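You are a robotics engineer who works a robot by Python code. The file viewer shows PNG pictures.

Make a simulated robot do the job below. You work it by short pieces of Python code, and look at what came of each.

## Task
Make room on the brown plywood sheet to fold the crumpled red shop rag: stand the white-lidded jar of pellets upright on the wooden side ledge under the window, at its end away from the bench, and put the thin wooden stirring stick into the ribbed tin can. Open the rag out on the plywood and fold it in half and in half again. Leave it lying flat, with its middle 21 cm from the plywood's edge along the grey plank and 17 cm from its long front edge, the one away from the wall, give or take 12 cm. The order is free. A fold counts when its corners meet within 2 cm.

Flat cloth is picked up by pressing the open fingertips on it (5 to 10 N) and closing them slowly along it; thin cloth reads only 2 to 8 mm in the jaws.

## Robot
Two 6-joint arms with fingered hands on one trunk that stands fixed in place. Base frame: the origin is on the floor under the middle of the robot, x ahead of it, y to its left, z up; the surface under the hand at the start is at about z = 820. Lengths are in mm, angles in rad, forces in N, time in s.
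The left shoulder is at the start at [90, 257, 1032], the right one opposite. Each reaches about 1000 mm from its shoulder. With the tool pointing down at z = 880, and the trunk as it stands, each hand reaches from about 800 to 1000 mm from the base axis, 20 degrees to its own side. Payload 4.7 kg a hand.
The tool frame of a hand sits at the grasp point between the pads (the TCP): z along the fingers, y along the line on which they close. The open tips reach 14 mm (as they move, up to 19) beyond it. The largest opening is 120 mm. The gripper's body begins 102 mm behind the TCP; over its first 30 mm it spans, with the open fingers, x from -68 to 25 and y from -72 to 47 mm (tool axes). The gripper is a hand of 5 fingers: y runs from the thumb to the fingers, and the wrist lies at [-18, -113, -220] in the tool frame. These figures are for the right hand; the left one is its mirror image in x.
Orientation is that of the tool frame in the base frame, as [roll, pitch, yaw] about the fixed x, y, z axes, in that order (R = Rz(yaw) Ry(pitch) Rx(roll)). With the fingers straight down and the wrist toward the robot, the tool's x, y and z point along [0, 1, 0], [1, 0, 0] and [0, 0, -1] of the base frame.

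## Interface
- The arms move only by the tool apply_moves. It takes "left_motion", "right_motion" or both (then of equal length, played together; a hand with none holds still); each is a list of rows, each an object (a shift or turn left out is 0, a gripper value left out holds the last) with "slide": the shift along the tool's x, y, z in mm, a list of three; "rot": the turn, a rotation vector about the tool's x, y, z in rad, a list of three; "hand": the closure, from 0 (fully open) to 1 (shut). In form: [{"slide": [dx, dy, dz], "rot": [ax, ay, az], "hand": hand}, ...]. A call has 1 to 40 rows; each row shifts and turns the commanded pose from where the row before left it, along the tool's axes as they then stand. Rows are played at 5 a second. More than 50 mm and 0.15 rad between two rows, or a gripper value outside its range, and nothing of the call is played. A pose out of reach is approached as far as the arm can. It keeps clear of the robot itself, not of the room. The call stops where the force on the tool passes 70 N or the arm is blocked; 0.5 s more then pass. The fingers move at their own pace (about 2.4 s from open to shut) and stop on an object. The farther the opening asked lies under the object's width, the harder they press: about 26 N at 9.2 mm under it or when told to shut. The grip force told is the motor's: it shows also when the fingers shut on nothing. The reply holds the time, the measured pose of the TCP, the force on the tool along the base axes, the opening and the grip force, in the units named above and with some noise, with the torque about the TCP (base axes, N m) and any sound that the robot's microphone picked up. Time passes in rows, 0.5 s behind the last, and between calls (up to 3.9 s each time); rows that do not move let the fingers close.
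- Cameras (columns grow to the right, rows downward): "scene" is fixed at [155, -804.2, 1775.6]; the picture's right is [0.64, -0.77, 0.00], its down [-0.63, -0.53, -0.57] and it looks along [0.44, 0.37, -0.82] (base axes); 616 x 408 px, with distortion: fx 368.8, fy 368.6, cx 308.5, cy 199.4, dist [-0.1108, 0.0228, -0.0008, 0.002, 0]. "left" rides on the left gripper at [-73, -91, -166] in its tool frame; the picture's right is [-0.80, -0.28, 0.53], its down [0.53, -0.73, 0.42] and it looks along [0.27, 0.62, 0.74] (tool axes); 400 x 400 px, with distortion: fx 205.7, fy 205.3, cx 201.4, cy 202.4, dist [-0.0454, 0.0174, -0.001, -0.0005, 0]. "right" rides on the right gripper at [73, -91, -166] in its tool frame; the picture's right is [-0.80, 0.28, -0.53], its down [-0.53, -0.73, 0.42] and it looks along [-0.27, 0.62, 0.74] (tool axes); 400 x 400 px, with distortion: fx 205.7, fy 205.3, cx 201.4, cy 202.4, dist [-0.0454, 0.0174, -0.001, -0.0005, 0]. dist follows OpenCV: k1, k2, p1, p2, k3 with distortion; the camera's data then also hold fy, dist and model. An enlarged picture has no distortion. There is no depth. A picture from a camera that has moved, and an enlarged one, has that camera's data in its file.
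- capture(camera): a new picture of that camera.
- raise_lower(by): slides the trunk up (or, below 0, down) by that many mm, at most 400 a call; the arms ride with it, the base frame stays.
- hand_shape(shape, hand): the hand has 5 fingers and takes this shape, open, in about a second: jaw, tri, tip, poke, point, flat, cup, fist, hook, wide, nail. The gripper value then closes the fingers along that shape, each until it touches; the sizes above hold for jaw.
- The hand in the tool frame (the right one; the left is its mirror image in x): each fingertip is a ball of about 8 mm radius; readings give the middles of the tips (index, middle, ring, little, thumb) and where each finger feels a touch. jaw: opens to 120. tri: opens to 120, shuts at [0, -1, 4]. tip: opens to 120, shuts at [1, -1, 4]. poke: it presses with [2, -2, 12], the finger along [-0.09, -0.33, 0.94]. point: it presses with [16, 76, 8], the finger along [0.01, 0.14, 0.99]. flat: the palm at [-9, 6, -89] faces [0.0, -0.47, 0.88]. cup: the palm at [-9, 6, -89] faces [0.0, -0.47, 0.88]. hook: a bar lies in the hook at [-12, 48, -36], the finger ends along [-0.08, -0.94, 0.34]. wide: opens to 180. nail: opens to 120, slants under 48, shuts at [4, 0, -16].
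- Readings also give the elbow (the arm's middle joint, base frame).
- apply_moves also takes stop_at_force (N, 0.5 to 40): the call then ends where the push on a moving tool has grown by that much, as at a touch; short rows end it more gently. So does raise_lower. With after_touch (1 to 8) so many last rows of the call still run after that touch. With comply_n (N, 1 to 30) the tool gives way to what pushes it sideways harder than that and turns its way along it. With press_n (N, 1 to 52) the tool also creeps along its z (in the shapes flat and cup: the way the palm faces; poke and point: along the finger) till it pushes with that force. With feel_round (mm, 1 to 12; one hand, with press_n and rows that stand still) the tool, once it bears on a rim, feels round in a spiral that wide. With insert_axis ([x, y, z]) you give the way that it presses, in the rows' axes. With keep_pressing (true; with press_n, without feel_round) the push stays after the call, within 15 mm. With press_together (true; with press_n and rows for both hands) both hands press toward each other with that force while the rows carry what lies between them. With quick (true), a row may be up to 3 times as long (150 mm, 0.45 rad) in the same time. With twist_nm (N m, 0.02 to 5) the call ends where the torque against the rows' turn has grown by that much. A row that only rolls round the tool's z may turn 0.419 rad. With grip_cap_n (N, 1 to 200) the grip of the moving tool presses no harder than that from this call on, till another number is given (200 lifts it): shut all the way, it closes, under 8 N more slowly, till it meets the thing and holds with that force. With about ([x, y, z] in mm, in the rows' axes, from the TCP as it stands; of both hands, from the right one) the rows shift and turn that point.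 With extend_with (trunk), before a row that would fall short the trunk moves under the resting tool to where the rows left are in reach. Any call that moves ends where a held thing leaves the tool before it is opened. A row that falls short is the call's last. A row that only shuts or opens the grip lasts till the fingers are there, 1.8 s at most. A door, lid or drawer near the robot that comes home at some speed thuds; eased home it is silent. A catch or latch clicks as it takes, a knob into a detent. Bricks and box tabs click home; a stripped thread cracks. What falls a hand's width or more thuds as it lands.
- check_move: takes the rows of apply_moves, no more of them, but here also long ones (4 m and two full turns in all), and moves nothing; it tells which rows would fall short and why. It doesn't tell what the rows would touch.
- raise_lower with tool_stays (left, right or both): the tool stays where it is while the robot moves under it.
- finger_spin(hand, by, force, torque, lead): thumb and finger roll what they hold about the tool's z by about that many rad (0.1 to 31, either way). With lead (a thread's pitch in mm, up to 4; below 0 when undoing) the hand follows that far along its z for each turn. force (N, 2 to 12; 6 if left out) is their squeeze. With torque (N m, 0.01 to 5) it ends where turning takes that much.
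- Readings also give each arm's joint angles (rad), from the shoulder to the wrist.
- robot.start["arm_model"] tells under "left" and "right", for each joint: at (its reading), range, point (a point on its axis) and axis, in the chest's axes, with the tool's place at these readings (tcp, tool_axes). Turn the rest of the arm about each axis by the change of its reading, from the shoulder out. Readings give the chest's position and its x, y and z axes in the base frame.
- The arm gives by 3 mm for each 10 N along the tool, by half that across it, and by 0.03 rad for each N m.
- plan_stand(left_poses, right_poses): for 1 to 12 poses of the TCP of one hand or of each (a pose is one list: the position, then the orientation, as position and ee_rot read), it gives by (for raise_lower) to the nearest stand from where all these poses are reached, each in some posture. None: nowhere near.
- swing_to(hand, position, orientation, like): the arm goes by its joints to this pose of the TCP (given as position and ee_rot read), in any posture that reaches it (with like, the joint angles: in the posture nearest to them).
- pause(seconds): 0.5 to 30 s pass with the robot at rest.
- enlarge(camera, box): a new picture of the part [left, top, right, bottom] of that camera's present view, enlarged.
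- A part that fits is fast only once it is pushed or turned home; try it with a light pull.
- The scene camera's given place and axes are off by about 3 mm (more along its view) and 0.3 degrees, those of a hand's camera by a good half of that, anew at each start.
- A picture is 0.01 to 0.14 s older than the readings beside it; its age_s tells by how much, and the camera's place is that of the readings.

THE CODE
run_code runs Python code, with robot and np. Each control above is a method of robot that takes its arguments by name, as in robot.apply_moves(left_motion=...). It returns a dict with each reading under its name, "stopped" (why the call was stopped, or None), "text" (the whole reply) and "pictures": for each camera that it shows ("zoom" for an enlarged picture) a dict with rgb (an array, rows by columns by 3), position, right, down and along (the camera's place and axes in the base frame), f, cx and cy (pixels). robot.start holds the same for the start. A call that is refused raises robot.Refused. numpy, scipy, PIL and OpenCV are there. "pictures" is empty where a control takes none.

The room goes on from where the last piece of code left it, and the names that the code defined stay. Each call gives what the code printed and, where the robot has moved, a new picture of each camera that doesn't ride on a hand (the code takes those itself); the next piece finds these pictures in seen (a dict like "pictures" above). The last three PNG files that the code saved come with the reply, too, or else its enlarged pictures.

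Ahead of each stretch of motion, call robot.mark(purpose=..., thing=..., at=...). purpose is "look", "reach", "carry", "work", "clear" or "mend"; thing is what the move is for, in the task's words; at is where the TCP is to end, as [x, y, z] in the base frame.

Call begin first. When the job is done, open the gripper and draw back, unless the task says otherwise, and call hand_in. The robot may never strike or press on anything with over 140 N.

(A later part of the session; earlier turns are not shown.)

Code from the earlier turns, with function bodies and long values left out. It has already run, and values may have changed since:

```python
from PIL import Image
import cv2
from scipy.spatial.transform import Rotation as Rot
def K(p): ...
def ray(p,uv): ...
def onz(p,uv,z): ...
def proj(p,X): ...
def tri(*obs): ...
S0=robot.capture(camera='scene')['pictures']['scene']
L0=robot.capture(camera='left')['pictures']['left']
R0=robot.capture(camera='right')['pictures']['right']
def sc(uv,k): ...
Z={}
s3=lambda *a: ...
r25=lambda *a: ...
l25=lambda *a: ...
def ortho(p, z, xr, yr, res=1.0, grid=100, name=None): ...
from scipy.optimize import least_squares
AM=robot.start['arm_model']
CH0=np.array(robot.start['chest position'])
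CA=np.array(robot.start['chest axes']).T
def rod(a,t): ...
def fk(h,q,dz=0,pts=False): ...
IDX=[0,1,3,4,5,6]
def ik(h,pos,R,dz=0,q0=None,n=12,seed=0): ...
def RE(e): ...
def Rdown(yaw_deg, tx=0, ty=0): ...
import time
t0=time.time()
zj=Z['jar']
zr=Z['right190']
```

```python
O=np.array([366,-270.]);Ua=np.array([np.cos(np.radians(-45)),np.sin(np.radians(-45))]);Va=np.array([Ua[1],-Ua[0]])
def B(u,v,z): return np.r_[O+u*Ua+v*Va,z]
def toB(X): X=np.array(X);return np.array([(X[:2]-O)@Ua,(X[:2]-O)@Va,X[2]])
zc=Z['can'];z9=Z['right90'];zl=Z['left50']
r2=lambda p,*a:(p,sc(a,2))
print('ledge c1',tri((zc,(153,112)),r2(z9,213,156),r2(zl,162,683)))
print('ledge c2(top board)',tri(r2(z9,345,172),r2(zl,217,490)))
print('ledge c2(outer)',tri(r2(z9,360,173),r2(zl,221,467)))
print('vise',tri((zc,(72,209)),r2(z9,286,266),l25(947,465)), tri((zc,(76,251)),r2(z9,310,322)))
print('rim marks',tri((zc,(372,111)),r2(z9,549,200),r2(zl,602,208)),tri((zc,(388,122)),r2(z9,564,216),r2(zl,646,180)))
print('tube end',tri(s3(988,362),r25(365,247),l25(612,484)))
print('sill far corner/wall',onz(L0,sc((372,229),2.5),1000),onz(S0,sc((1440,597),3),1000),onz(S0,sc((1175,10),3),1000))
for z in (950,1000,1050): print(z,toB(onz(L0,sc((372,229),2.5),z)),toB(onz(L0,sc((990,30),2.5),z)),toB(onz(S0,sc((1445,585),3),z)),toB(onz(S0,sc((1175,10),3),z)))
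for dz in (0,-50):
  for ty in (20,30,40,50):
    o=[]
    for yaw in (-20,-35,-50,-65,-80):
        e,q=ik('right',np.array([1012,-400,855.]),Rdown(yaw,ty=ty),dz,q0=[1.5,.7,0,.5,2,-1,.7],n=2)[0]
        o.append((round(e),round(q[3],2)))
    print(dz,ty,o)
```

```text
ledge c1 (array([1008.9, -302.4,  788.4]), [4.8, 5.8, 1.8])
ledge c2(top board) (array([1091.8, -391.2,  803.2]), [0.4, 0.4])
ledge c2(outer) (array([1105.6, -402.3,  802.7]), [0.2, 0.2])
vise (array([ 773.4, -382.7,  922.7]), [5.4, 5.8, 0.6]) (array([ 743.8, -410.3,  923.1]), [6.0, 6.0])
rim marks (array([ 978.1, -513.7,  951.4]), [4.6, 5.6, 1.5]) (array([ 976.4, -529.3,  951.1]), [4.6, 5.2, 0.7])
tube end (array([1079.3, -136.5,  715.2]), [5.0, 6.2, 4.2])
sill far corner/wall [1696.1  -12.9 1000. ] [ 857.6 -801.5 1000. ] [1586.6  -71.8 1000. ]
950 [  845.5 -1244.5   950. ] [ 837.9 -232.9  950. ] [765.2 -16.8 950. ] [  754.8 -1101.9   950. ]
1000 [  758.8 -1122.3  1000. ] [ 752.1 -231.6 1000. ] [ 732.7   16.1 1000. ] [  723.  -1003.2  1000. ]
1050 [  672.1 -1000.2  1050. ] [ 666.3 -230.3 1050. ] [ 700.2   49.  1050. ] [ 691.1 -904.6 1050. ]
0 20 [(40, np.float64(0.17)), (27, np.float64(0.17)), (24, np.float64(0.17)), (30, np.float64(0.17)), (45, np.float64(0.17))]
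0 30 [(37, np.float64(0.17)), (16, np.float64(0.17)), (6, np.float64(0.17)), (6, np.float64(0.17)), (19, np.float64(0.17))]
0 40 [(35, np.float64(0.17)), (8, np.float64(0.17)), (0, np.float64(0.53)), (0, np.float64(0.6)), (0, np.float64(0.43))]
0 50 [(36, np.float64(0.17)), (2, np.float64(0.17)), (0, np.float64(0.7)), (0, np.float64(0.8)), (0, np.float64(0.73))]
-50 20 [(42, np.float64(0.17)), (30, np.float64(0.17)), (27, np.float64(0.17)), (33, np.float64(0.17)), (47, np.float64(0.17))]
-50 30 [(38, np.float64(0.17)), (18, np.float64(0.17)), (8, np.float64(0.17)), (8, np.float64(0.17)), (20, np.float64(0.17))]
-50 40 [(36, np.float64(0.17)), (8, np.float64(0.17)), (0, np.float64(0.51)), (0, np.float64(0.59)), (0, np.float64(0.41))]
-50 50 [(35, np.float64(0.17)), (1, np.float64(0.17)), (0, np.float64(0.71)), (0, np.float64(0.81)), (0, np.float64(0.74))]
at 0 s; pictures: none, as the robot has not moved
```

```python
from scipy.interpolate import PchipInterpolator, CubicSpline
from scipy.spatial.transform import Slerp
ST=dict(robot.start); CMD={h:(np.array(ST[h+'_position']),RE(ST[h+'_ee_rot'])) for h in('left','right')}
HAND={'left':0.,'right':0.}
def upd(r):
    global ST
    ST={**ST,**{k:v for k,v in r.items() if k!='pictures'}}
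    return r
def meas(h): return np.array(ST[h+'_position'],float),RE(ST[h+'_ee_rot'])
def sync(*hs):
    for h in hs or ('left','right'): CMD[h]=meas(h)
def DZ(): return ST['chest position'][2]-CH0[2]
def show(h,r=None):
    r=r or ST;p,R=meas(h)
    print(h,'pos',p,'B',toB(p),'cmd-meas',CMD[h][0]-p,'rot err %.3f'%Rot.from_matrix(CMD[h][1]@R.T).magnitude(),'F',ST[h+'_force'],'open',ST[h+'_opening'],'grip',ST[h+'_grasp_force'],'q',np.round(ST[h+'_joint angles'],2).tolist(),'dz %.0f'%DZ(),'stopped',ST['stopped'])
def dense(start,wps,m=400):
    P=np.array([start[0]]+[w[0] for w in wps],float);Rs=Rot.from_matrix([start[1]]+[w[1] for w in wps])
    d=np.maximum(np.linalg.norm(np.diff(P,axis=0),axis=1),(Rs[1:]*Rs[:-1].inv()).magnitude()*300)+1e-3
    s=np.r_[0,np.cumsum(d)];t=np.linspace(0,s[-1],m)
    Pp=PchipInterpolator(s,P)(t) if len(P)>2 else np.array([np.interp(t,s,P[:,i]) for i in range(3)]).T
    return Pp,Slerp(s,Rs)(np.clip(t,0,s[-1])),t,s
def plan(start,wps,v=40,w=.12,n=None,ease=True):
    Pp,Rr,t,s=dense(start,wps)
    c=np.r_[0,np.cumsum(np.maximum(np.linalg.norm(np.diff(Pp,axis=0),axis=1)/v,(Rr[1:]*Rr[:-1].inv()).magnitude()/w)+1e-9)]
    if n is None: n=max(1,int(np.ceil(c[-1]+(2 if ease and c[-1]>1.5 else 0))))
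    wt=np.ones(n)
    if ease and n>=4: wt[0]=wt[-1]=.35;wt[1]=wt[-2]=.75
    f=np.cumsum(wt)/wt.sum()*c[-1]
    tt=np.interp(f,c,t)
    P=np.array([np.interp(tt,t,Pp[:,i]) for i in range(3)]).T
    R=Slerp(t,Rr)(np.clip(tt,t[0],t[-1])).as_matrix()
    return list(zip(P,R))
def rows(start,poses,hand=None):
    out=[];p,R=start
    for i,(p2,R2) in enumerate(poses):
        r={'slide':(R.T@(p2-p)).tolist(),'rot':Rot.from_matrix(R.T@R2).as_rotvec().tolist()}
        if hand is not None:
            hv=hand[i] if np.ndim(hand) else hand
            if hv is not None: r['hand']=float(hv)
        out.append(r);p,R=p2,R2
    return out
def run(L=None,R=None,hl=None,hr=None,check=False,**kw):
    a={}
    if L is not None and R is not None:
        n=max(len(L),len(R));L=L+[L[-1]]*(n-len(L));R=R+[R[-1]]*(n-len(R))
    if L is not None:a['left_motion']=rows(CMD['left'],L,hl)
    if R is not None:a['right_motion']=rows(CMD['right'],R,hr)
    if check:
        r=robot.check_move(**a);print(r['text']);return r
    r=upd(robot.apply_moves(**a,**kw))
    for h,x in(('left',L),('right',R)):
        if x is not None:
            CMD[h]=x[-1]
            if r['stopped'] or 'press_n' in kw: sync(h)
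            show(h)
    return r
def track(h,poses,dz=None,q=None,verbose=True):
    dz=DZ() if dz is None else dz
    q=ST[h+'_joint angles'] if q is None else q;rg=np.array(AM[h]['range'])[IDX];out=[]
    for p,R in poses:
        e,q2=ik(h,p,R,dz,q0=q,n=0)[0];mg=np.minimum(q2[IDX]-rg[:,0],rg[:,1]-q2[IDX]).min()
        P=fk(h,q2,dz,pts=True)
        if verbose: print(p,'e%.0f'%e,q2[IDX].round(2).tolist(),'mg%.2f'%mg,'el',P[3].round(),'wr',P[5].round())
        q=q2;out.append((e,mg,q2))
    return out
def cap(c,name=None,k=2.5):
    p=robot.capture(camera=c)['pictures'][c]
    if name: Image.fromarray(p['rgb']).resize((int(p['rgb'].shape[1]*k),int(p['rgb'].shape[0]*k)),Image.LANCZOS).save(name)
    return p
def zoom(c,box,name=None,k=2):
    p=robot.enlarge(camera=c,box=[int(b) for b in box])['pictures']['zoom']
    if name: Image.fromarray(p['rgb']).resize((int(p['rgb'].shape[1]*k),int(p['rgb'].shape[0]*k)),Image.LANCZOS).save(name)
    return p
Rj=Rdown(-25,ty=40);J=np.array([432,-504,878.])
pre=J-110*Rj[:,2]
Rp=Rdown(-58,ty=40);PL=np.array([1008,-393,862.])
path=plan(CMD['right'],[(pre,Rj)])+plan((pre,Rj),[(J,Rj)])+plan((J,Rj),[(J+[15,0,130],Rj),(np.array([700,-430,1075.]),Rdown(-50,ty=40)),(np.array([960,-365,1010.]),Rp),(PL+[0,0,60],Rp),(PL,Rp)])
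track('right',path[::2]);print(len(path))
run(R=path[:40],check=True)
```

```text
[ 301.3 -423.7 1176.4] e5 [1.22, 1.92, 2.12, 2.13, -1.86, 0.9] mg0.14 el [  82. -659. 1178.] wr [ 189. -442. 1399.]
[ 323.8 -455.9 1128.6] e57 [1.06, 1.92, 2.11, 2.05, -1.78, 0.98] mg0.23 el [  87. -660. 1176.] wr [ 236. -451. 1379.]
[ 349.5 -492.7 1074.1] e109 [0.83, 1.92, 2.06, 1.96, -1.64, 1.02] mg0.37 el [  93. -661. 1171.] wr [ 303. -477. 1343.]
[ 375.1 -529.5 1019.5] e148 [0.51, 1.92, 1.91, 1.93, -1.41, 0.94] mg0.60 el [  99. -664. 1163.] wr [ 379. -543. 1285.]
[ 397.6 -561.6  971.8] e162 [0.09, 1.93, 1.63, 2.22, -1.09, 0.56] mg0.63 el [ 102. -666. 1155.] wr [ 428. -669. 1189.]
[ 405.4 -561.1  953. ] e159 [-0.03, 1.92, 1.61, 2.32, -0.96, 0.45] mg0.54 el [ 102. -669. 1147.] wr [ 429. -689. 1143.]
[ 421.7 -526.   907. ] e139 [-0.17, 1.92, 1.9, 2.07, -0.6, 0.72] mg0.62 el [ 102. -670. 1142.] wr [ 416. -616. 1065.]
[ 432. -504.  878.] e118 [-0.28, 1.92, 2.1, 1.51, -0.39, 1.28] mg0.41 el [ 101. -671. 1139.] wr [ 385. -566. 1014.]
[ 433.3 -504.   920.4] e127 [-0.04, 1.92, 2.07, 1.71, -0.68, 1.18] mg0.45 el [ 103. -668. 1148.] wr [ 404. -553. 1094.]
[ 443.4 -504.   996.8] e119 [0.28, 1.92, 1.95, 1.88, -1.02, 1.1] mg0.56 el [ 102. -665. 1157.] wr [ 405. -554. 1209.]
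[ 499.1 -490.6 1041.7] e68 [0.39, 1.92, 2.02, 1.69, -1.05, 1.42] mg0.49 el [ 100. -664. 1160.] wr [ 387. -524. 1235.]
[ 570.5 -468.6 1060.8] e2 [0.36, 1.92, 2.06, 1.52, -0.95, 1.64] mg0.45 el [ 101. -665. 1160.] wr [ 386. -516. 1219.]
[ 643.5 -446.3 1071.8] e0 [0.89, 1.25, 1.98, 1.09, -1.74, 1.59] mg0.27 el [ 301. -635.  986.] wr [ 454. -476. 1229.]
[ 717.6 -425.1 1074.6] e0 [1.05, 0.96, 1.82, 0.75, -1.91, 1.47] mg0.10 el [ 398. -555.  954.] wr [ 526. -436. 1232.]
[ 791.2 -403.5 1066.8] e0 [1.13, 0.77, 1.63, 0.5, -1.87, 1.35] mg0.14 el [ 448. -488.  944.] wr [ 599. -408. 1224.]
[ 863.8 -382.8 1050.6] e0 [1.2, 0.63, 1.39, 0.31, -1.73, 1.27] mg0.28 el [ 479. -430.  947.] wr [ 672. -380. 1208.]
[ 934.5 -367.2 1024.5] e0 [1.28, 0.53, 1.1, 0.18, -1.53, 1.26] mg0.48 el [ 499. -382.  964.] wr [ 743. -357. 1182.]
[ 989.9 -377.7  975.7] e0 [1.34, 0.49, 0.77, 0.13, -1.27, 1.24] mg0.74 el [ 507. -359.  982.] wr [ 798. -364. 1133.]
[1008.  -393.   904.4] e0 [1.3, 0.48, 0.64, 0.13, -1.09, 1.24] mg0.61 el [ 505. -358.  962.] wr [ 816. -379. 1062.]
[1008. -393.  862.] e0 [1.24, 0.46, 0.66, 0.12, -1.04, 1.25] mg0.62 el [ 500. -359.  935.] wr [ 816. -379. 1019.]
39
right hand would fall short: row 1, 2, 3, 4, 5, 6, 7, 8, 9, 10, 11, 12, 13, 14, 15, 18, 19, 20, 21, 22, 23, 24, 25, 26, 27, 28, 29, 30, 31, 32, 33, 34, 38, 39 (row 1: the arm can't take that pose from this posture; short by 5.0 mm and 0.017 rad; another posture of the arm reaches the last pose; with extend_with the robot looks for a place from which the rows are in reach)
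right fingertips at the last pose, as now bent (base frame): [[1050.0, -446.0, 867.0], [1038.0, -454.0, 853.0], [1022.0, -464.0, 844.0], [998.0, -477.0, 849.0], [972.0, -333.0, 863.0]]
at 0 s; pictures: scene
```

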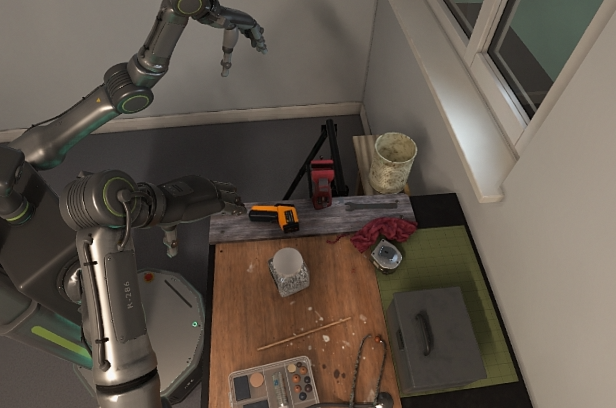

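```python
# fast wrist-centre workspace
from scipy.spatial import cKDTree
WS={}
for h in('left','right'):
    m=AM[h];rg=np.array(m['range'])
    p5=np.array(m['point'][5]);
    # wrist centre: nearest point of axes 4,5,6
    A=np.zeros((3,3));b=np.zeros(3)
    for i in(4,5,6):
        v=np.array(m['axis'][i]);M=np.eye(3)-np.outer(v,v);A+=M;b+=M@np.array(m['point'][i])
    wc=np.linalg.solve(A,b);print(h,'wc',wc,[np.linalg.norm(np.cross(wc-m['point'][i],m['axis'][i])).round(1) for i in(4,5,6)],np.array(m['tool_axes'])@(wc-m['tcp']))
    g=np.meshgrid(np.linspace(*rg[0],200),np.linspace(*rg[1],150),np.linspace(*rg[3],80),indexing='ij')
    Q=np.stack([x.ravel() for x in g],1);P=np.tile(wc,(len(Q),1))
    for j,i in((2,3),(1,1),(0,0)):
        p=np.array(m['point'][i]);P=Rot.from_rotvec(np.outer(Q[:,j]-m['at'][i],m['axis'][i])).apply(P-p)+p
    WS[h]=(cKDTree(P@CA.T+CH0),Q)
import matplotlib;matplotlib.use('Agg');import matplotlib.pyplot as plt
fig,ax=plt.subplots(2,4,figsize=(20,10))
xs=np.arange(0,1000,10);ys=np.arange(-900,200,10);X,Y=np.meshgrid(xs,ys,indexing='ij')
for i,h in enumerate(('left','right')):
  for j,dz in enumerate((-200,0,200,350)):
    d=WS[h][0].query(np.stack([X.ravel(),Y.ravel(),np.full(X.size,1045-dz)],1),distance_upper_bound=40)[0].reshape(X.shape)
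    a=ax[i,j];a.pcolormesh(Y,X,d<12,alpha=.4);q=np.array([B(u,v,0) for u,v in((0,0),(440,0),(440,370),(0,370),(0,0))]);a.plot(q[:,1],q[:,0],'r');a.set_aspect(1);a.invert_xaxis();a.set_title(f'{h} wrist z1045 dz{dz}');a.grid()
plt.tight_layout();plt.savefig('ws.png',dpi=80)
```

```text
left wc [576.7 -98.3 427. ] [np.float64(0.0), np.float64(0.0), np.float64(0.0)] [  17.8 -113.4 -220.3]
right wc [ 174.5 -429.3  409. ] [np.float64(0.0), np.float64(0.0), np.float64(0.0)] [ -17.8 -113.4 -220.3]
Traceback (most recent call last):
  File "code8", line 18, in <module>
    import matplotlib;matplotlib.use('Agg');import matplotlib.pyplot as plt
    ^^^^^^^^^^^^^^^^^
ModuleNotFoundError: No module named 'matplotlib'
at 0 s; pictures: none, as the robot has not moved
```

```python
xs=np.arange(1000,-100,-10);ys=np.arange(200,-1000,-10);X,Y=np.meshgrid(xs,ys,indexing='ij')
tiles=[]
for i,h in enumerate(('left','right')):
  row=[]
  for j,dz in enumerate((-200,0,150,300,450)):
    d=WS[h][0].query(np.stack([X.ravel(),Y.ravel(),np.full(X.size,1045-dz)],1),distance_upper_bound=40)[0].reshape(X.shape)
    im=np.full(X.shape+(3,),255,np.uint8);im[d<10]=(150,220,150);im=cv2.resize(im,None,fx=3,fy=3,interpolation=cv2.INTER_NEAREST)
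    f=lambda p:(int((200-p[1])*.3),int((1000-p[0])*.3))
    for g in range(0,1001,200): cv2.line(im,f((g,200)),f((g,-1000)),(200,200,200));cv2.line(im,f((1000,-g)),f((-100,-g)),(200,200,200))
    cv2.polylines(im,[np.array([f(B(u,v,0)) for u,v in((0,0),(440,0),(440,370),(0,370))])],True,(255,0,0))
    cv2.putText(im,f'{h} dz{dz}',(5,15),0,.5,(0,0,0));im[:,-1]=0;im[-1]=0
    row.append(im)
  tiles.append(np.hstack(row))
Image.fromarray(np.vstack(tiles)).save('ws.png')
```

```text
at 0 s; pictures: ws.png
```

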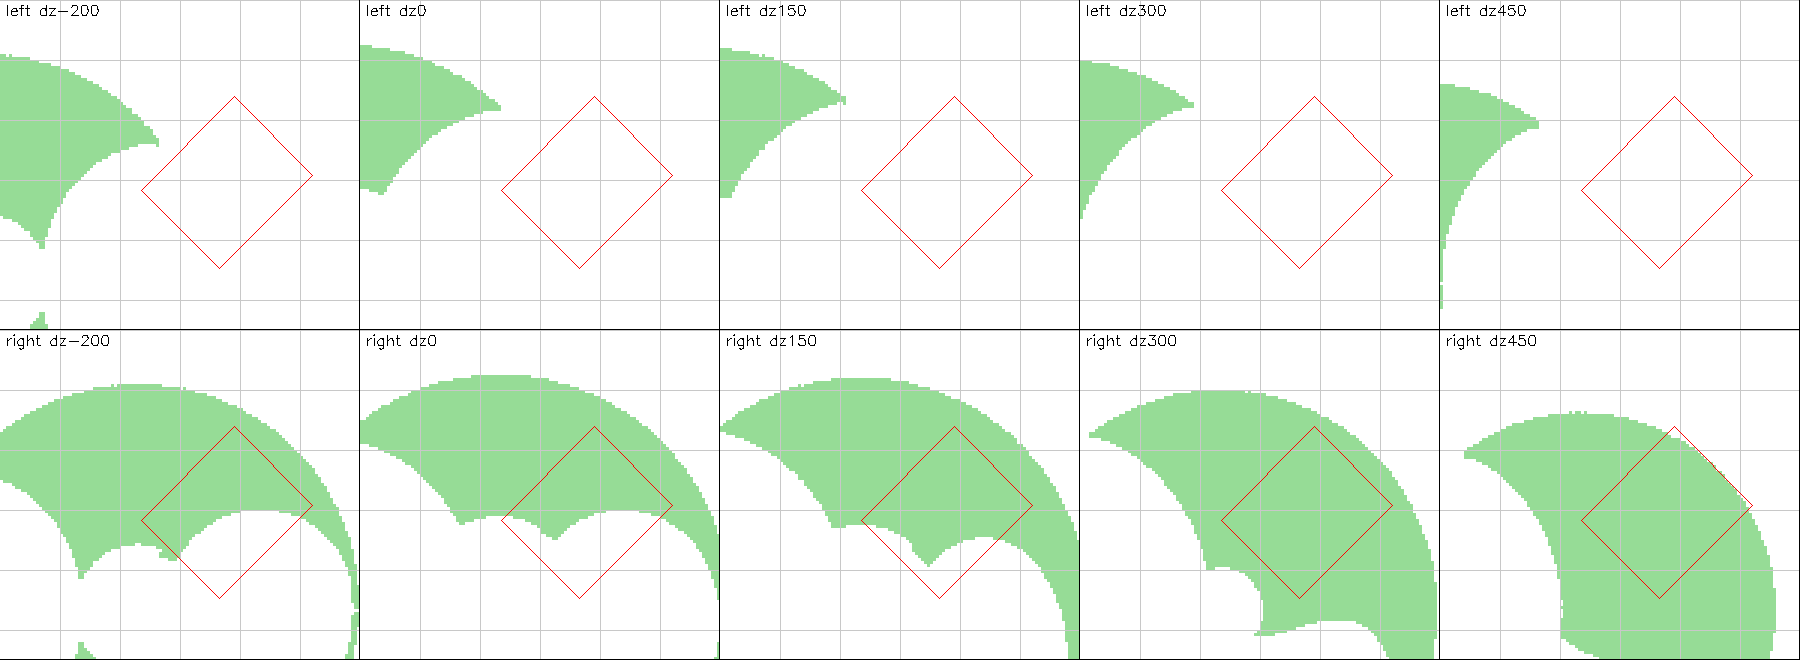

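```python
rgR=np.array(AM['right']['range'])[IDX]
def sols(pos,R,dz,h='right',n=10):
    rg=np.array(AM[h]['range'])[IDX]
    return [(round(np.minimum(q[IDX]-rg[:,0],rg[:,1]-q[IDX]).min(),2),q) for e,q in ik(h,np.array(pos,float),R,dz,n=n) if e<1]
for yaw in(-25,-115):
  for dz in(150,220,300,380):
    for mg,q in sols(J,Rdown(yaw,ty=42),dz):
        if q[5]<0: print(yaw,dz,mg,q[IDX].round(2).tolist(),fk('right',q,dz,pts=True)[3])
for ty in (40,45,50):
 for dz in(50,100,150,200,250):
  for yaw in(-55,-65):
    for mg,q in sols(PL,Rdown(yaw,ty=ty),dz,n=4):
        if q[5]<0: print('place',ty,yaw,dz,mg,q[IDX].round(2).tolist(),fk('right',q,dz,pts=True)[3])
```

```text
-25 220 0.41 [-0.6, 1.44, 2.1, 0.77, -0.21, 1.47] [ -16.6 -685.3 1181.9]
-25 300 0.54 [-0.48, 1.11, 1.97, 1.16, -0.37, 0.8] [ -47.1 -643.5 1132. ]
-25 380 0.72 [-0.41, 0.89, 1.79, 1.32, -0.44, 0.42] [ -50.2 -593.8 1131. ]
-115 300 0.23 [-0.14, 0.23, 2.27, -0.68, -1.78, 2.02] [  41.7 -364.4  885.8]
-115 380 0.44 [-0.2, 0.16, 2.07, -0.72, -1.55, 2.15] [  13.6 -335.9  962.8]
place 40 -55 50 0.59 [1.19, 0.45, 0.62, 0.17, -0.95, 1.19] [ 494.3 -362.   962.2]
place 40 -65 50 0.6 [1.2, 0.41, 0.64, -0.04, -1.02, 1.43] [ 497.6 -343.2  958.8]
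place 40 -55 100 0.52 [1.15, 0.43, 0.56, 0.15, -0.84, 1.2] [ 490.6 -357.2  994.9]
place 40 -65 100 0.54 [1.16, 0.38, 0.58, -0.07, -0.92, 1.46] [ 493.4 -338.8  991.1]
place 40 -55 150 0.38 [1.15, 0.41, 0.42, 0.14, -0.7, 1.2] [ 491.4 -348.2 1041. ]
place 40 -65 150 0.41 [1.15, 0.36, 0.45, -0.11, -0.79, 1.5] [ 493.1 -330.7 1035.6]
place 45 -55 50 0.67 [1.13, 0.46, 0.71, 0.21, -0.91, 1.23] [ 485.  -372.5  939.4]
place 45 -65 50 0.71 [1.13, 0.41, 0.74, -0.02, -0.99, 1.48] [ 487.9 -353.1  933.4]
place 45 -55 100 0.61 [1.09, 0.44, 0.64, 0.19, -0.81, 1.24] [ 480.4 -367.4  972. ]
place 45 -65 100 0.64 [1.09, 0.39, 0.68, -0.05, -0.89, 1.51] [ 482.5 -348.4  965.4]
place 45 -55 150 0.49 [1.08, 0.41, 0.52, 0.19, -0.68, 1.23] [ 479.7 -359.1 1014.4]
place 45 -65 150 0.53 [1.08, 0.37, 0.57, -0.09, -0.77, 1.55] [ 480.5 -341.1 1006.2]
place 45 -55 200 0.14 [1.17, 0.39, 0.17, 0.23, -0.41, 1.16] [ 495.2 -338.4 1096.7]
place 45 -65 200 0.3 [1.12, 0.34, 0.33, -0.16, -0.57, 1.62] [ 487.9 -327.2 1069. ]
place 50 -55 50 0.74 [1.08, 0.47, 0.77, 0.24, -0.85, 1.27] [ 476.  -380.9  920.5]
place 50 -65 50 0.78 [1.08, 0.41, 0.81, -0.01, -0.94, 1.53] [ 478.5 -360.9  912.4]
place 50 -55 100 0.67 [1.04, 0.44, 0.7, 0.23, -0.75, 1.27] [ 471.  -375.3  953.6]
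place 50 -65 100 0.72 [1.04, 0.39, 0.75, -0.04, -0.84, 1.56] [ 472.4 -355.8  944.8]
place 50 -55 150 0.55 [1.03, 0.42, 0.59, 0.23, -0.62, 1.26] [ 469.8 -366.8  995.4]
place 50 -65 150 0.61 [1.02, 0.37, 0.64, -0.09, -0.72, 1.6] [ 469.6 -348.3  985. ]
place 50 -55 200 0.31 [1.08, 0.39, 0.34, 0.26, -0.42, 1.2] [ 479.2 -351.9 1058.8]
place 50 -65 200 0.42 [1.04, 0.34, 0.45, -0.15, -0.55, 1.66] [ 474.3 -336.8 1039.8]
at 0 s; pictures: none, as the robot has not moved
```

```python
robot.mark(purpose='reach',thing='white-lidded jar of pellets',at=J.tolist())
r=upd(robot.raise_lower(by=340));sync();show('right');show('left')
R1=cap('right','r.png');L1=cap('left','l.png')
Rj=Rdown(-25,ty=42);pre=J-120*Rj[:,2]
qs=[q for mg,q in sols(pre,Rj,DZ()) if q[5]<0];print([q.round(2).tolist() for q in qs])
q0=np.array(ST['right_joint angles'])
for t in np.linspace(0,1,9):
    P=fk('right',q0+(qs[0]-q0)*t,DZ(),pts=True);print(P[3],P[5],P[7])
```

```text
right pos [ 295.7 -419.6 1525.9] B [  56.1  155.5 1525.9] cmd-meas [0. 0. 0.] rot err 0.000 F [0.5, 0.7, 0.5] open 119.7 grip 0.0 q [1.06, 2.15, 0.0, 2.1, 2.22, -1.65, 0.73] dz 340 stopped None
left pos [ 698.8 -122.9 1542.9] B [ 131.3 -339.3 1542.9] cmd-meas [0. 0. 0.] rot err 0.000 F [0.2, -0.1, 0.2] open 119.5 grip 0.0 q [2.0, -0.04, 0.0, 0.76, 0.17, -2.02, 0.59] dz 340 stopped None
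[[-0.72, 1.46, 0.0, 1.9, 2.76, -0.11, -0.57]]
[   0.6 -629.6 1556. ] [ 178.3 -432.7 1748.3] [ 292.1 -415.  1528.2]
[  46.  -641.2 1548.4] [ 265.2 -458.8 1709.7] [ 347.  -390.  1485.4]
[  82.3 -654.4 1525. ] [ 337.7 -490.  1648. ] [ 393.8 -372.2 1436.6]
[ 105.  -668.  1489.5] [ 389.3 -525.  1567.3] [ 434.4 -365.4 1382.4]
[ 110.7 -680.3 1446.8] [ 415.  -561.6 1473.6] [ 468.6 -373.4 1320.7]
[  98.3 -689.7 1402.7] [ 411.4 -597.5 1374. ] [ 492.1 -399.3 1247.8]
[  68.3 -694.4 1363. ] [ 377.6 -630.  1276.4] [ 496.1 -444.1 1161.9]
[  23.1 -692.7 1333.2] [ 315.1 -656.5 1188.9] [ 468.8 -505.3 1065.4]
[ -32.9 -683.4 1317.7] [ 227.4 -674.5 1119. ] [ 398.1 -576.8  967.2]
at 5 s; pictures: scene, r.png, l.png
```

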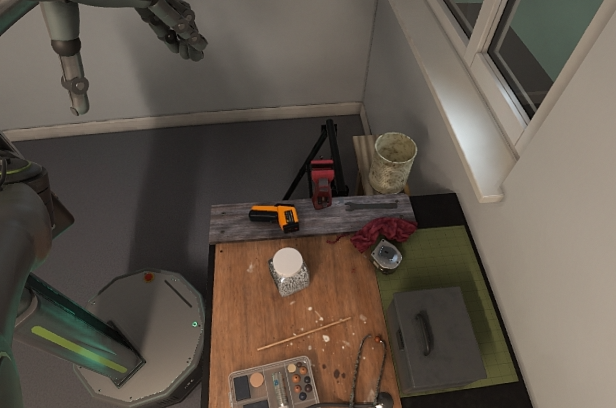

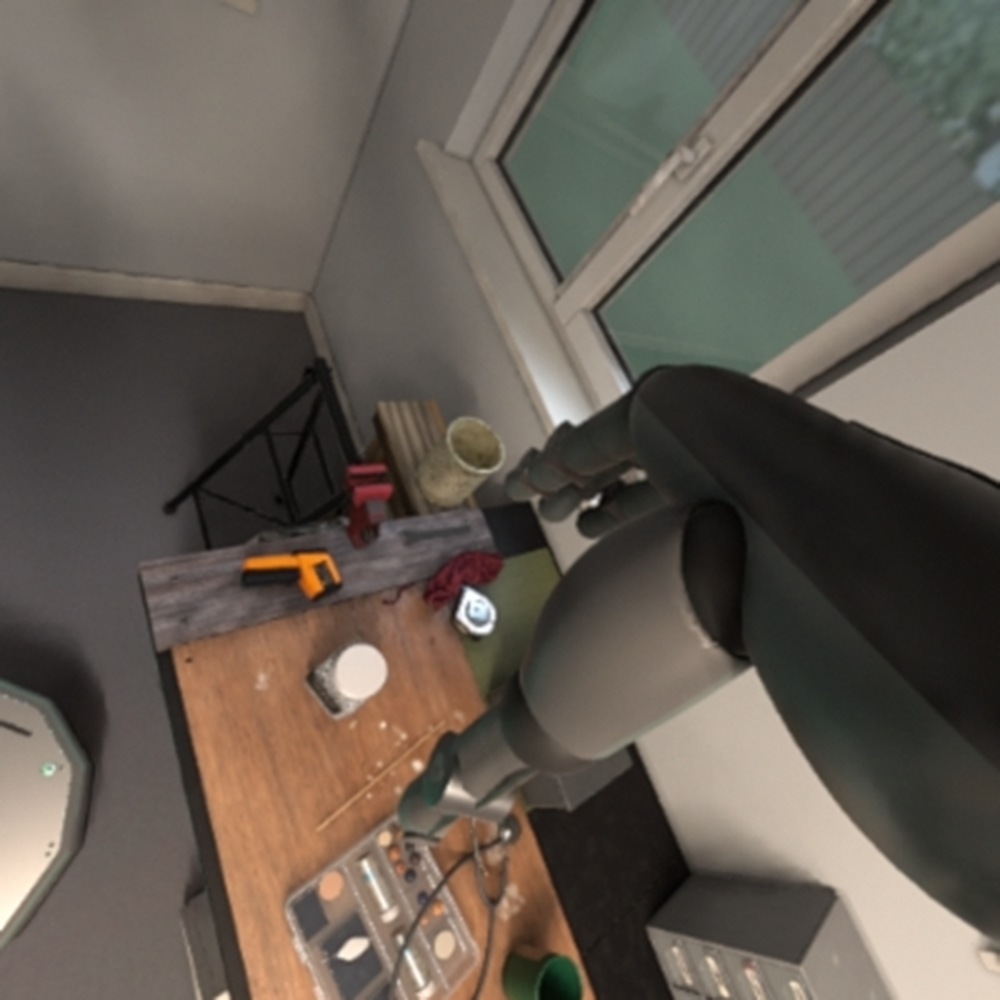

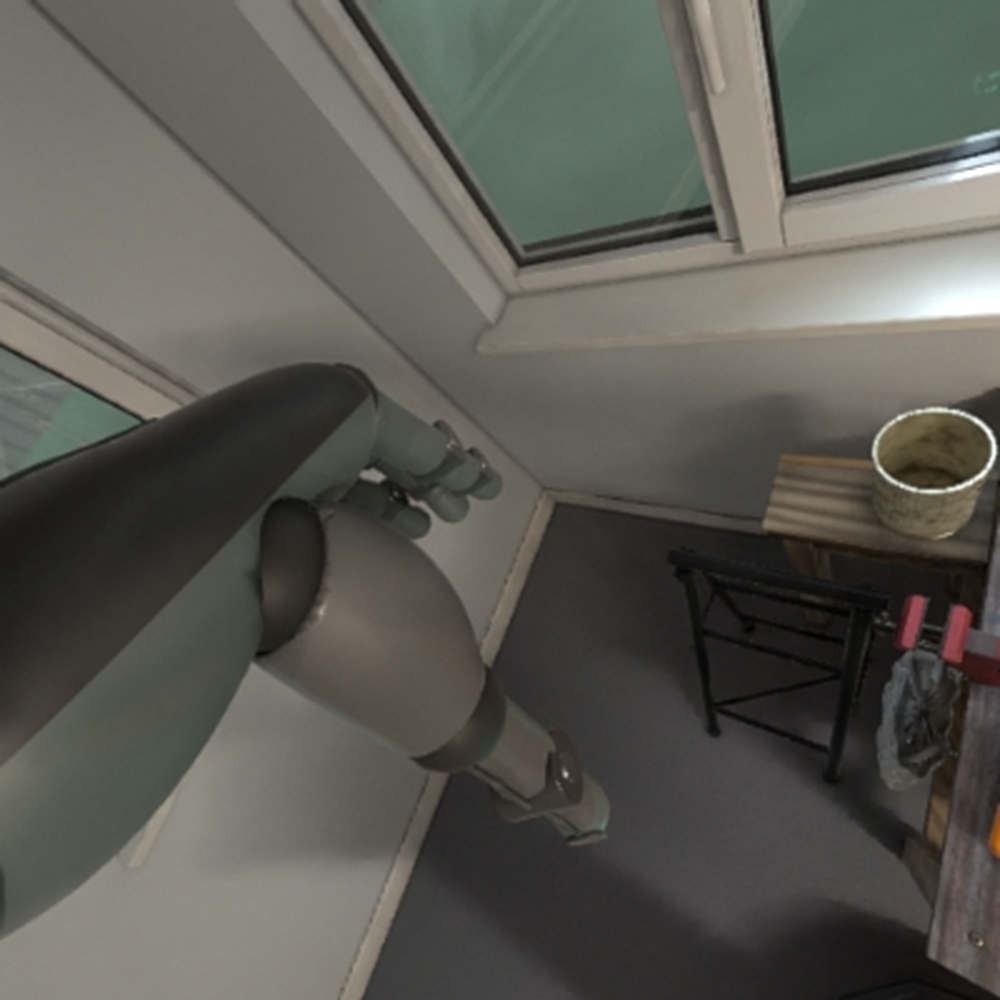

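```python
R1_=lambda *a:(R1,sc(a,2.5));L1_=lambda *a:(L1,sc(a,2.5))
print('c1',tri(r2(z9,213,156),r2(zl,162,683),L1_(763,529),R1_(378,402)))
print('c2',tri(r2(z9,360,173),r2(zl,221,467),L1_(781,456),R1_(434,400)))
print('can',tri(r25(583,331),L1_(935,449),R1_(475,444)))
print('lid',tri(r2(zr,396,346),R1_(360,670),(zj,(240,96))),tri(r2(zr,396,346),R1_(360,670)))
print('hole',tri(r25(210,590),R1_(189,660)),'stain',tri(r25(317,627),R1_(262,681)),tri(r25(575,825),(S0,sc((1011,1121),3))))
X,e=tri(l25(372,229),L1_(477,346),R1_(417,145));print('sill',X,toB(X),e)
print('green cup',onz(R1,sc((525,970),2.5),820),'drawers',onz(R1,sc((692,875),2.5),820))
pre=J+[0,0,110]
qs=[q for mg,q in sols(pre,Rj,DZ()) if q[5]<0];print([q.round(2).tolist() for q in qs])
for t in np.linspace(0,1,7):
    P=fk('right',q0+(qs[0]-q0)*t,DZ(),pts=True);print(P[3],P[5],P[7])
Rp=Rdown(-60,ty=42)
path=plan((pre,Rj),[(J,Rj)])+plan((J,Rj),[(J+[10,0,130],Rj),(np.array([700,-430,1120.]),Rdown(-50,ty=42)),(np.array([900,-370,1150.]),Rp)])
_=track('right',path[::2],q=qs[0])
```

```text
c1 (array([ 999.2, -299.3,  802.2]), [1.3, 1.7, 2.0, 3.2])
c2 (array([1102.9, -401.1,  805.6]), [1.5, 0.4, 1.3, 2.6])
can (array([ 908.2, -506.5,  962.4]), [2.9, 6.1, 4.9])
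lid (array([ 432.2, -505.1,  925.9]), [3.8, 4.0, 3.7]) (array([ 425.4, -498.6,  946.8]), [2.1, 2.1])
hole (array([ 366.1, -291.7,  820.6]), [1.4, 1.4]) stain (array([ 382. , -395.2,  824.6]), [1.2, 1.2]) (array([ 316.9, -759.6,  813.6]), [1.9, 1.9])
sill [1625.9  -23.  1020.7] [  716.2 -1065.6  1020.7] [3.4, 8.6, 11.8]
green cup [ 165.1 -967.3  820. ] drawers [  392.9 -1320.8   820. ]
[[-0.58, 1.39, 0.0, 2.09, 0.88, -0.24, 1.32]]
[   0.6 -629.6 1556. ] [ 178.3 -432.7 1748.3] [ 292.1 -415.  1528.2]
[  61.4 -647.2 1539.1] [ 285.9 -460.5 1687.5] [ 408.5 -423.5 1474.6]
[ 103.1 -665.9 1495.9] [ 364.3 -493.7 1593.4] [ 496.5 -439.  1390.3]
[ 117.  -682.4 1436.1] [ 403.5 -528.8 1477.4] [ 546.  -458.8 1286.3]
[  98.9 -693.  1372.1] [ 398.4 -561.5 1353.3] [ 551.2 -479.4 1175.5]
[  50.  -693.9 1316.7] [ 349.2 -587.2 1236.2] [ 511.7 -496.1 1071.9]
[ -22.9 -681.7 1281.7] [ 261.3 -601.7 1139.8] [ 432. -504.  988.]
[ 432. -504.  976.] e0 [-0.56, 1.33, 2.07, 0.96, -0.27, 1.19] mg0.44 el [ -29. -676. 1259.] wr [ 261. -602. 1128.]
[ 432.  -504.   915.8] e0 [-0.48, 1.11, 1.97, 1.16, -0.38, 0.8] mg0.55 el [ -47. -642. 1169.] wr [ 261. -602. 1068.]
[ 432. -504.  878.] e0 [-0.44, 0.99, 1.89, 1.24, -0.41, 0.61] mg0.63 el [ -51. -619. 1127.] wr [ 261. -602. 1030.]
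[ 432.9 -504.   919. ] e0 [-0.48, 1.11, 1.97, 1.16, -0.37, 0.81] mg0.54 el [ -46. -644. 1173.] wr [ 262. -602. 1071.]
[ 439.4 -504.   993.3] e0 [-0.56, 1.4, 2.09, 0.9, -0.25, 1.31] mg0.43 el [ -17. -683. 1282.] wr [ 269. -602. 1145.]
[ 480.5 -494.6 1050.3] e0 [-0.48, 1.53, 2.19, 0.52, -0.4, 1.92] mg0.33 el [  22. -692. 1328.] wr [ 299. -571. 1202.]
[ 546.3 -475.6 1079.5] e0 [-0.15, 1.31, 2.2, 0.73, -0.81, 1.69] mg0.32 el [  66. -680. 1229.] wr [ 358. -533. 1231.]
[ 615.1 -455.2 1100. ] e0 [0.14, 1.06, 2.14, 0.69, -1.17, 1.59] mg0.37 el [ 149. -637. 1141.] wr [ 423. -495. 1252.]
[ 684.8 -434.5 1116.6] e0 [0.37, 0.84, 2.04, 0.53, -1.4, 1.52] mg0.48 el [ 240. -573. 1092.] wr [ 489. -456. 1268.]
[ 754.8 -413.8 1131.5] e0 [0.55, 0.67, 1.87, 0.37, -1.49, 1.44] mg0.52 el [ 316. -508. 1081.] wr [ 558. -421. 1283.]
[ 825.4 -392.7 1143.3] e0 [0.7, 0.54, 1.66, 0.22, -1.47, 1.4] mg0.54 el [ 378. -449. 1094.] wr [ 629. -387. 1295.]
[ 887.5 -373.8 1149.4] e0 [0.84, 0.45, 1.43, 0.09, -1.4, 1.4] mg0.61 el [ 422. -402. 1120.] wr [ 692. -358. 1301.]
at 5 s; pictures: none, as the robot has not moved
```

```python
def eul(R): return Rot.from_matrix(R).as_euler('xyz').tolist()
pre=np.array([431,-502,995.])
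q=[q for mg,q in sols(pre,Rj,DZ()) if q[5]<0][0];print(q.round(2).tolist())
r=upd(robot.swing_to(hand='right',position=pre.tolist(),orientation=eul(Rj),like=q.tolist()))
CMD['right']=(pre,Rj);show('right');print(r['text'])
R2=cap('right','r.png')
```

```text
[-0.6, 1.42, 0.0, 2.11, 0.78, -0.22, 1.45]
Traceback (most recent call last):
  File "code13", line 5, in <module>
    r=upd(robot.swing_to(hand='right',position=pre.tolist(),orientation=eul(Rj),like=q.tolist()))
          ~~~~~~~~~~~~~~^^^^^^^^^^^^^^^^^^^^^^^^^^^^^^^^^^^^^^^^^^^^^^^^^^^^^^^^^^^^^^^^^^^^^^^^
Refused: it found no way there; nothing moved
at 5 s; pictures: scene
```

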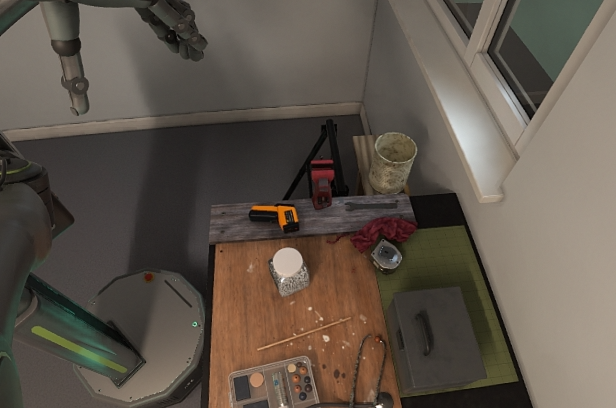

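```python
def jpath(h,qs,n,end=None):
    # poses along a joint path, model error blended out
    qs=np.array(qs);s=np.r_[0,np.cumsum(np.linalg.norm(np.diff(qs,axis=0),axis=1))];s/=s[-1]
    f=PchipInterpolator(s,qs);dz=DZ()
    p0,R0_=fk(h,qs[0],dz);dp=CMD[h][0]-p0;dr=Rot.from_matrix(CMD[h][1]@R0_.T).as_rotvec()
    out=[]
    for t in np.linspace(0,1,n+1)[1:]:
        p,R=fk(h,f(t),dz);out.append((p+dp*(1-t),Rot.from_rotvec(dr*(1-t)).as_matrix()@R))
    if end is not None: out[-1]=end
    return out
wp=jpath('right',[q0,q],8,end=(pre,Rj))
path=plan(CMD['right'],wp,v=45);print(len(path))
_=track('right',path[::2])
_=run(R=path,check=True)
```

```text
18
[ 310.4 -420.3 1521.7] e0 [1.06, 2.09, 2.1, 2.17, -1.67, 0.76] mg0.34 el [  23. -639. 1547.] wr [ 196. -440. 1741.]
[ 381.1 -425.9 1492.5] e0 [0.89, 2.03, 2.1, 2.02, -1.53, 0.83] mg0.42 el [  57. -648. 1538.] wr [ 260. -455. 1707.]
[ 453.  -435.9 1443.7] e0 [0.75, 1.89, 2.1, 1.84, -1.42, 0.92] mg0.42 el [ 103. -664. 1501.] wr [ 324. -476. 1652.]
[ 510.7 -449.1 1379.3] e0 [0.5, 1.86, 2.09, 1.69, -1.19, 0.98] mg0.42 el [ 111. -671. 1481.] wr [ 373. -499. 1580.]
[ 548.6 -464.5 1302. ] e0 [0.29, 1.77, 2.09, 1.52, -1.01, 1.06] mg0.42 el [ 120. -682. 1438.] wr [ 402. -525. 1493.]
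[ 558.8 -480.2 1216.5] e0 [0.05, 1.71, 2.1, 1.35, -0.78, 1.16] mg0.42 el [ 107. -689. 1401.] wr [ 404. -550. 1398.]
[ 542.2 -493.3 1132. ] e0 [-0.16, 1.61, 2.1, 1.16, -0.59, 1.25] mg0.41 el [  81. -695. 1355.] wr [ 380. -573. 1303.]
[ 498.8 -501.4 1056.8] e0 [-0.38, 1.52, 2.1, 0.98, -0.41, 1.34] mg0.41 el [  38. -693. 1319.] wr [ 332. -590. 1218.]
[ 443.5 -502.  1003.8] e0 [-0.56, 1.44, 2.11, 0.82, -0.25, 1.42] mg0.41 el [  -9. -686. 1298.] wr [ 273. -598. 1157.]
right hand would fall short: row 13, 14, 15, 17 (row 13: joint 6 at its end (1 is at the shoulder); short by 19.0 mm and 0.017 rad; another posture of the arm reaches the last pose; with extend_with the robot looks for a place from which the rows are in reach)
right fingertips at the last pose, as now bent (base frame): [[496.0, -522.0, 999.0], [491.0, -535.0, 985.0], [484.0, -552.0, 975.0], [470.0, -576.0, 979.0], [370.0, -469.0, 994.0]]
at 5 s; pictures: scene
```

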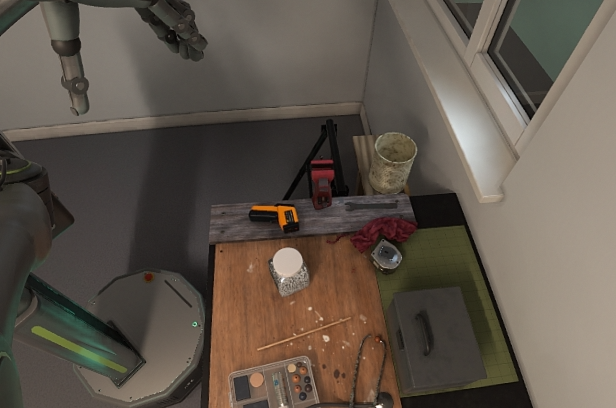

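```python
pm=np.array([520,-485,1130.]);Rm=Rdown(-24,ty=34)
qm=[q for mg,q in sols(pm,Rm,DZ()) if q[5]<0 and q[1]<1.9][0];print(qm.round(2).tolist())
for t in np.linspace(0,1,7):
    P=fk('right',q0+(qm-q0)*t,DZ(),pts=True);print(P[3],P[5],P[7])
r=upd(robot.swing_to(hand='right',position=pm.tolist(),orientation=eul(Rm),like=qm.tolist()))
CMD['right']=(pm,Rm);show('right');print(r['text'])
R2=cap('right','r.png')
```

```text
[-0.33, 1.79, 0.0, 2.15, 1.01, -0.42, 1.58]
[   0.6 -629.6 1556. ] [ 178.3 -432.7 1748.3] [ 292.1 -415.  1528.2]
[  38.6 -636.8 1555. ] [ 260.9 -448.1 1704.5] [ 387.6 -424.8 1492.1]
[  70.7 -646.2 1541.3] [ 327.2 -468.5 1641. ] [ 466.3 -440.5 1437.1]
[  93.  -657.1 1517.6] [ 372.5 -492.2 1562.9] [ 522.1 -457.9 1367.6]
[ 103.  -668.3 1487.5] [ 393.7 -517.5 1476.1] [ 550.9 -473.  1289.1]
[  99.3 -678.5 1455.5] [ 389.4 -542.4 1387.2] [ 550.3 -482.8 1207.6]
[  82.  -686.2 1426. ] [ 360.3 -564.9 1302.7] [ 520. -485. 1130.]
right pos [ 523.1 -485.3 1127.3] B [ 263.3   41.2 1127.3] cmd-meas [-3.1  0.3  2.7] rot err 0.005 F [0.2, 0.3, 0.3] open 119.8 grip 0.0 q [-0.33, 1.8, 0.0, 2.16, 0.99, -0.42, 1.6] dz 339 stopped None
t: 10.3
left_position: [699.4, -123.0, 1542.5]
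left_ee_rot: [-3.139, -0.003, 1.572]
left_force: [0.4, -0.5, 0.5]
left_ft_torque: [-0.01, 0.0, 0.02]
left_opening: 119.5
left_grasp_force: 0.0
left_shape: jaw
left_fingertips: [[-7.0, 68.3, 4.0], [12.7, 67.6, 5.2], [33.5, 69.1, 0.0], [50.8, 66.8, -21.8], [0.5, -69.4, 3.3]]
left_joint angles: [2.004, -0.035, 0.0, 0.761, 0.166, -2.026, 0.588]
left_elbow: [441.1, 66.8, 1517.4]
right_position: [523.1, -485.3, 1127.3]
right_ee_rot: [-3.137, -0.592, 1.152]
right_force: [0.2, 0.3, 0.3]
right_ft_torque: [-0.01, -0.01, 0.01]
right_opening: 119.8
right_grasp_force: 0.0
right_shape: jaw
right_fingertips: [[7.3, 68.3, 4.5], [-13.9, 67.7, 5.3], [-33.3, 68.5, 0.3], [-51.0, 66.6, -22.1], [0.3, -68.7, 2.4]]
right_joint angles: [-0.332, 1.796, 0.0, 2.162, 0.993, -0.417, 1.599]
right_elbow: [84.5, -686.1, 1429.5]
trunk travel left (down, up): [-818.0, 122.0]
chest position: [4.8, -2.4, 1340.9]
chest axes: [[1.0, 0.0, -0.0036], [0.0, 1.0, 0.0031], [0.0036, -0.0031, 1.0]]
at 10 s; pictures: scene, r.png
```

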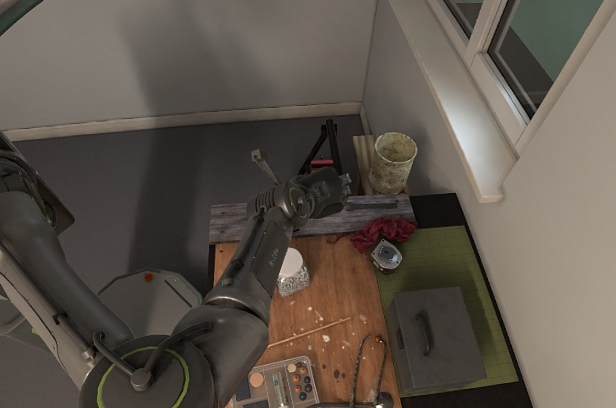

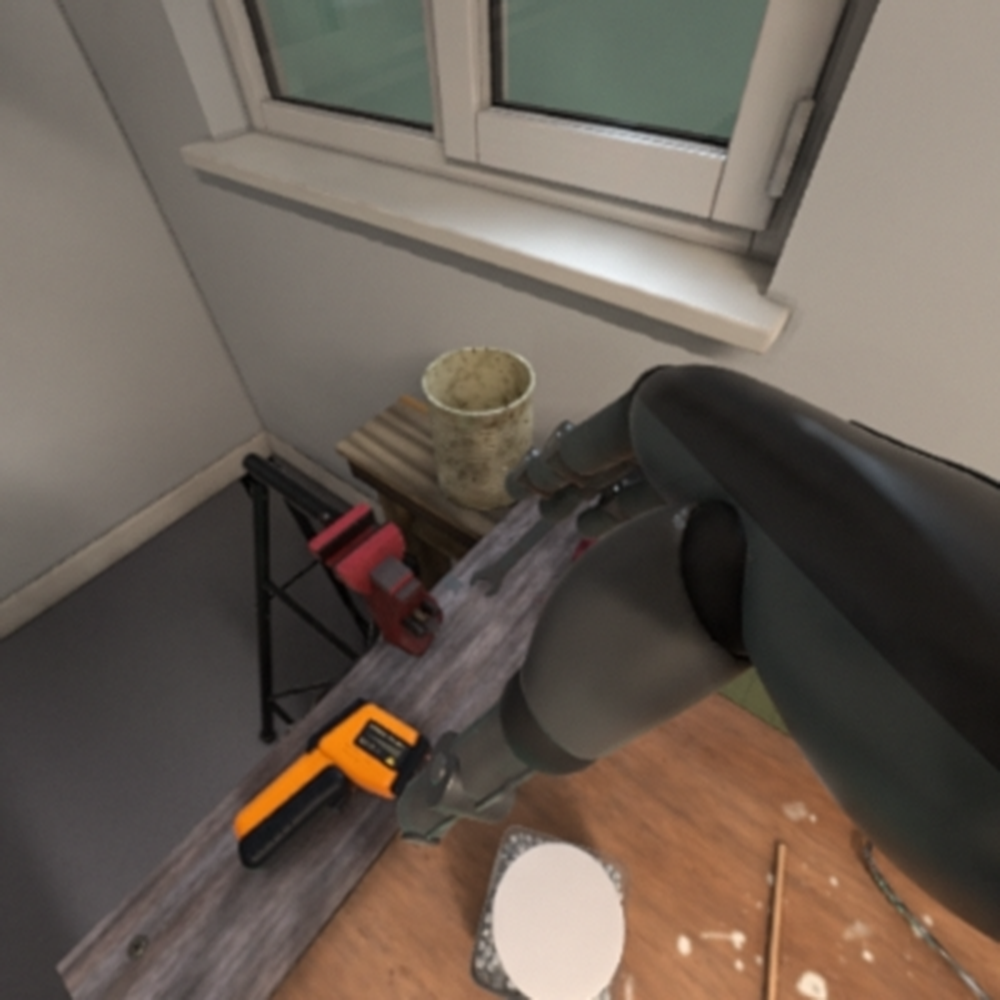

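```python
R2_=lambda *a:(R2,sc(a,2.5))
print('lid',tri(r2(zr,396,346),R1_(360,670),R2_(558,918)),tri(r2(zr,396,346),R2_(558,918)))
print('stick far',tri(R2_(781,844),(zj,(436,273))),onz(R2,sc((781,844),2.5),824))
print('c1',tri(r2(z9,213,156),r2(zl,162,683),L1_(763,529),R2_(336,446)),'c2',tri(r2(zl,221,467),L1_(781,456),R2_(407,394)))
print('can',tri(r25(583,331),L1_(935,449),R2_(479,380)))
X,e=tri(R2_(768,338),s3(1440,597));print('sill',X,toB(X),e)
ims=[ortho(p,z,(340,520),(-590,-410),res=.4,grid=20) for p,z in((R2,938),(zr,938),(zj,938),(R2,900),(zr,820),(zj,820))]
Image.fromarray(np.vstack([np.hstack(ims[:3]),np.hstack(ims[3:])])).save('o1.png')
```

```text
lid (array([ 429.2, -502.1,  937.5]), [1.7, 3.3, 1.7]) (array([ 429.2, -503.8,  937.5]), [0.0, 0.0])
stick far (array([ 451.2, -703.9,  808.1]), [0.3, 0.3]) [ 450.7 -696.8  824. ]
c1 (array([1000.6, -300.7,  800.2]), [1.4, 1.7, 0.8, 2.1]) c2 (array([1106.5, -404. ,  801.5]), [1.1, 1.4, 2.0])
can (array([ 909.2, -509.5,  959.7]), [3.5, 4.4, 1.0])
sill [ 845. -800. 1020.] [ 713.5   36.1 1020. ] [4.4, 4.4]
at 10 s; pictures: o1.png
```

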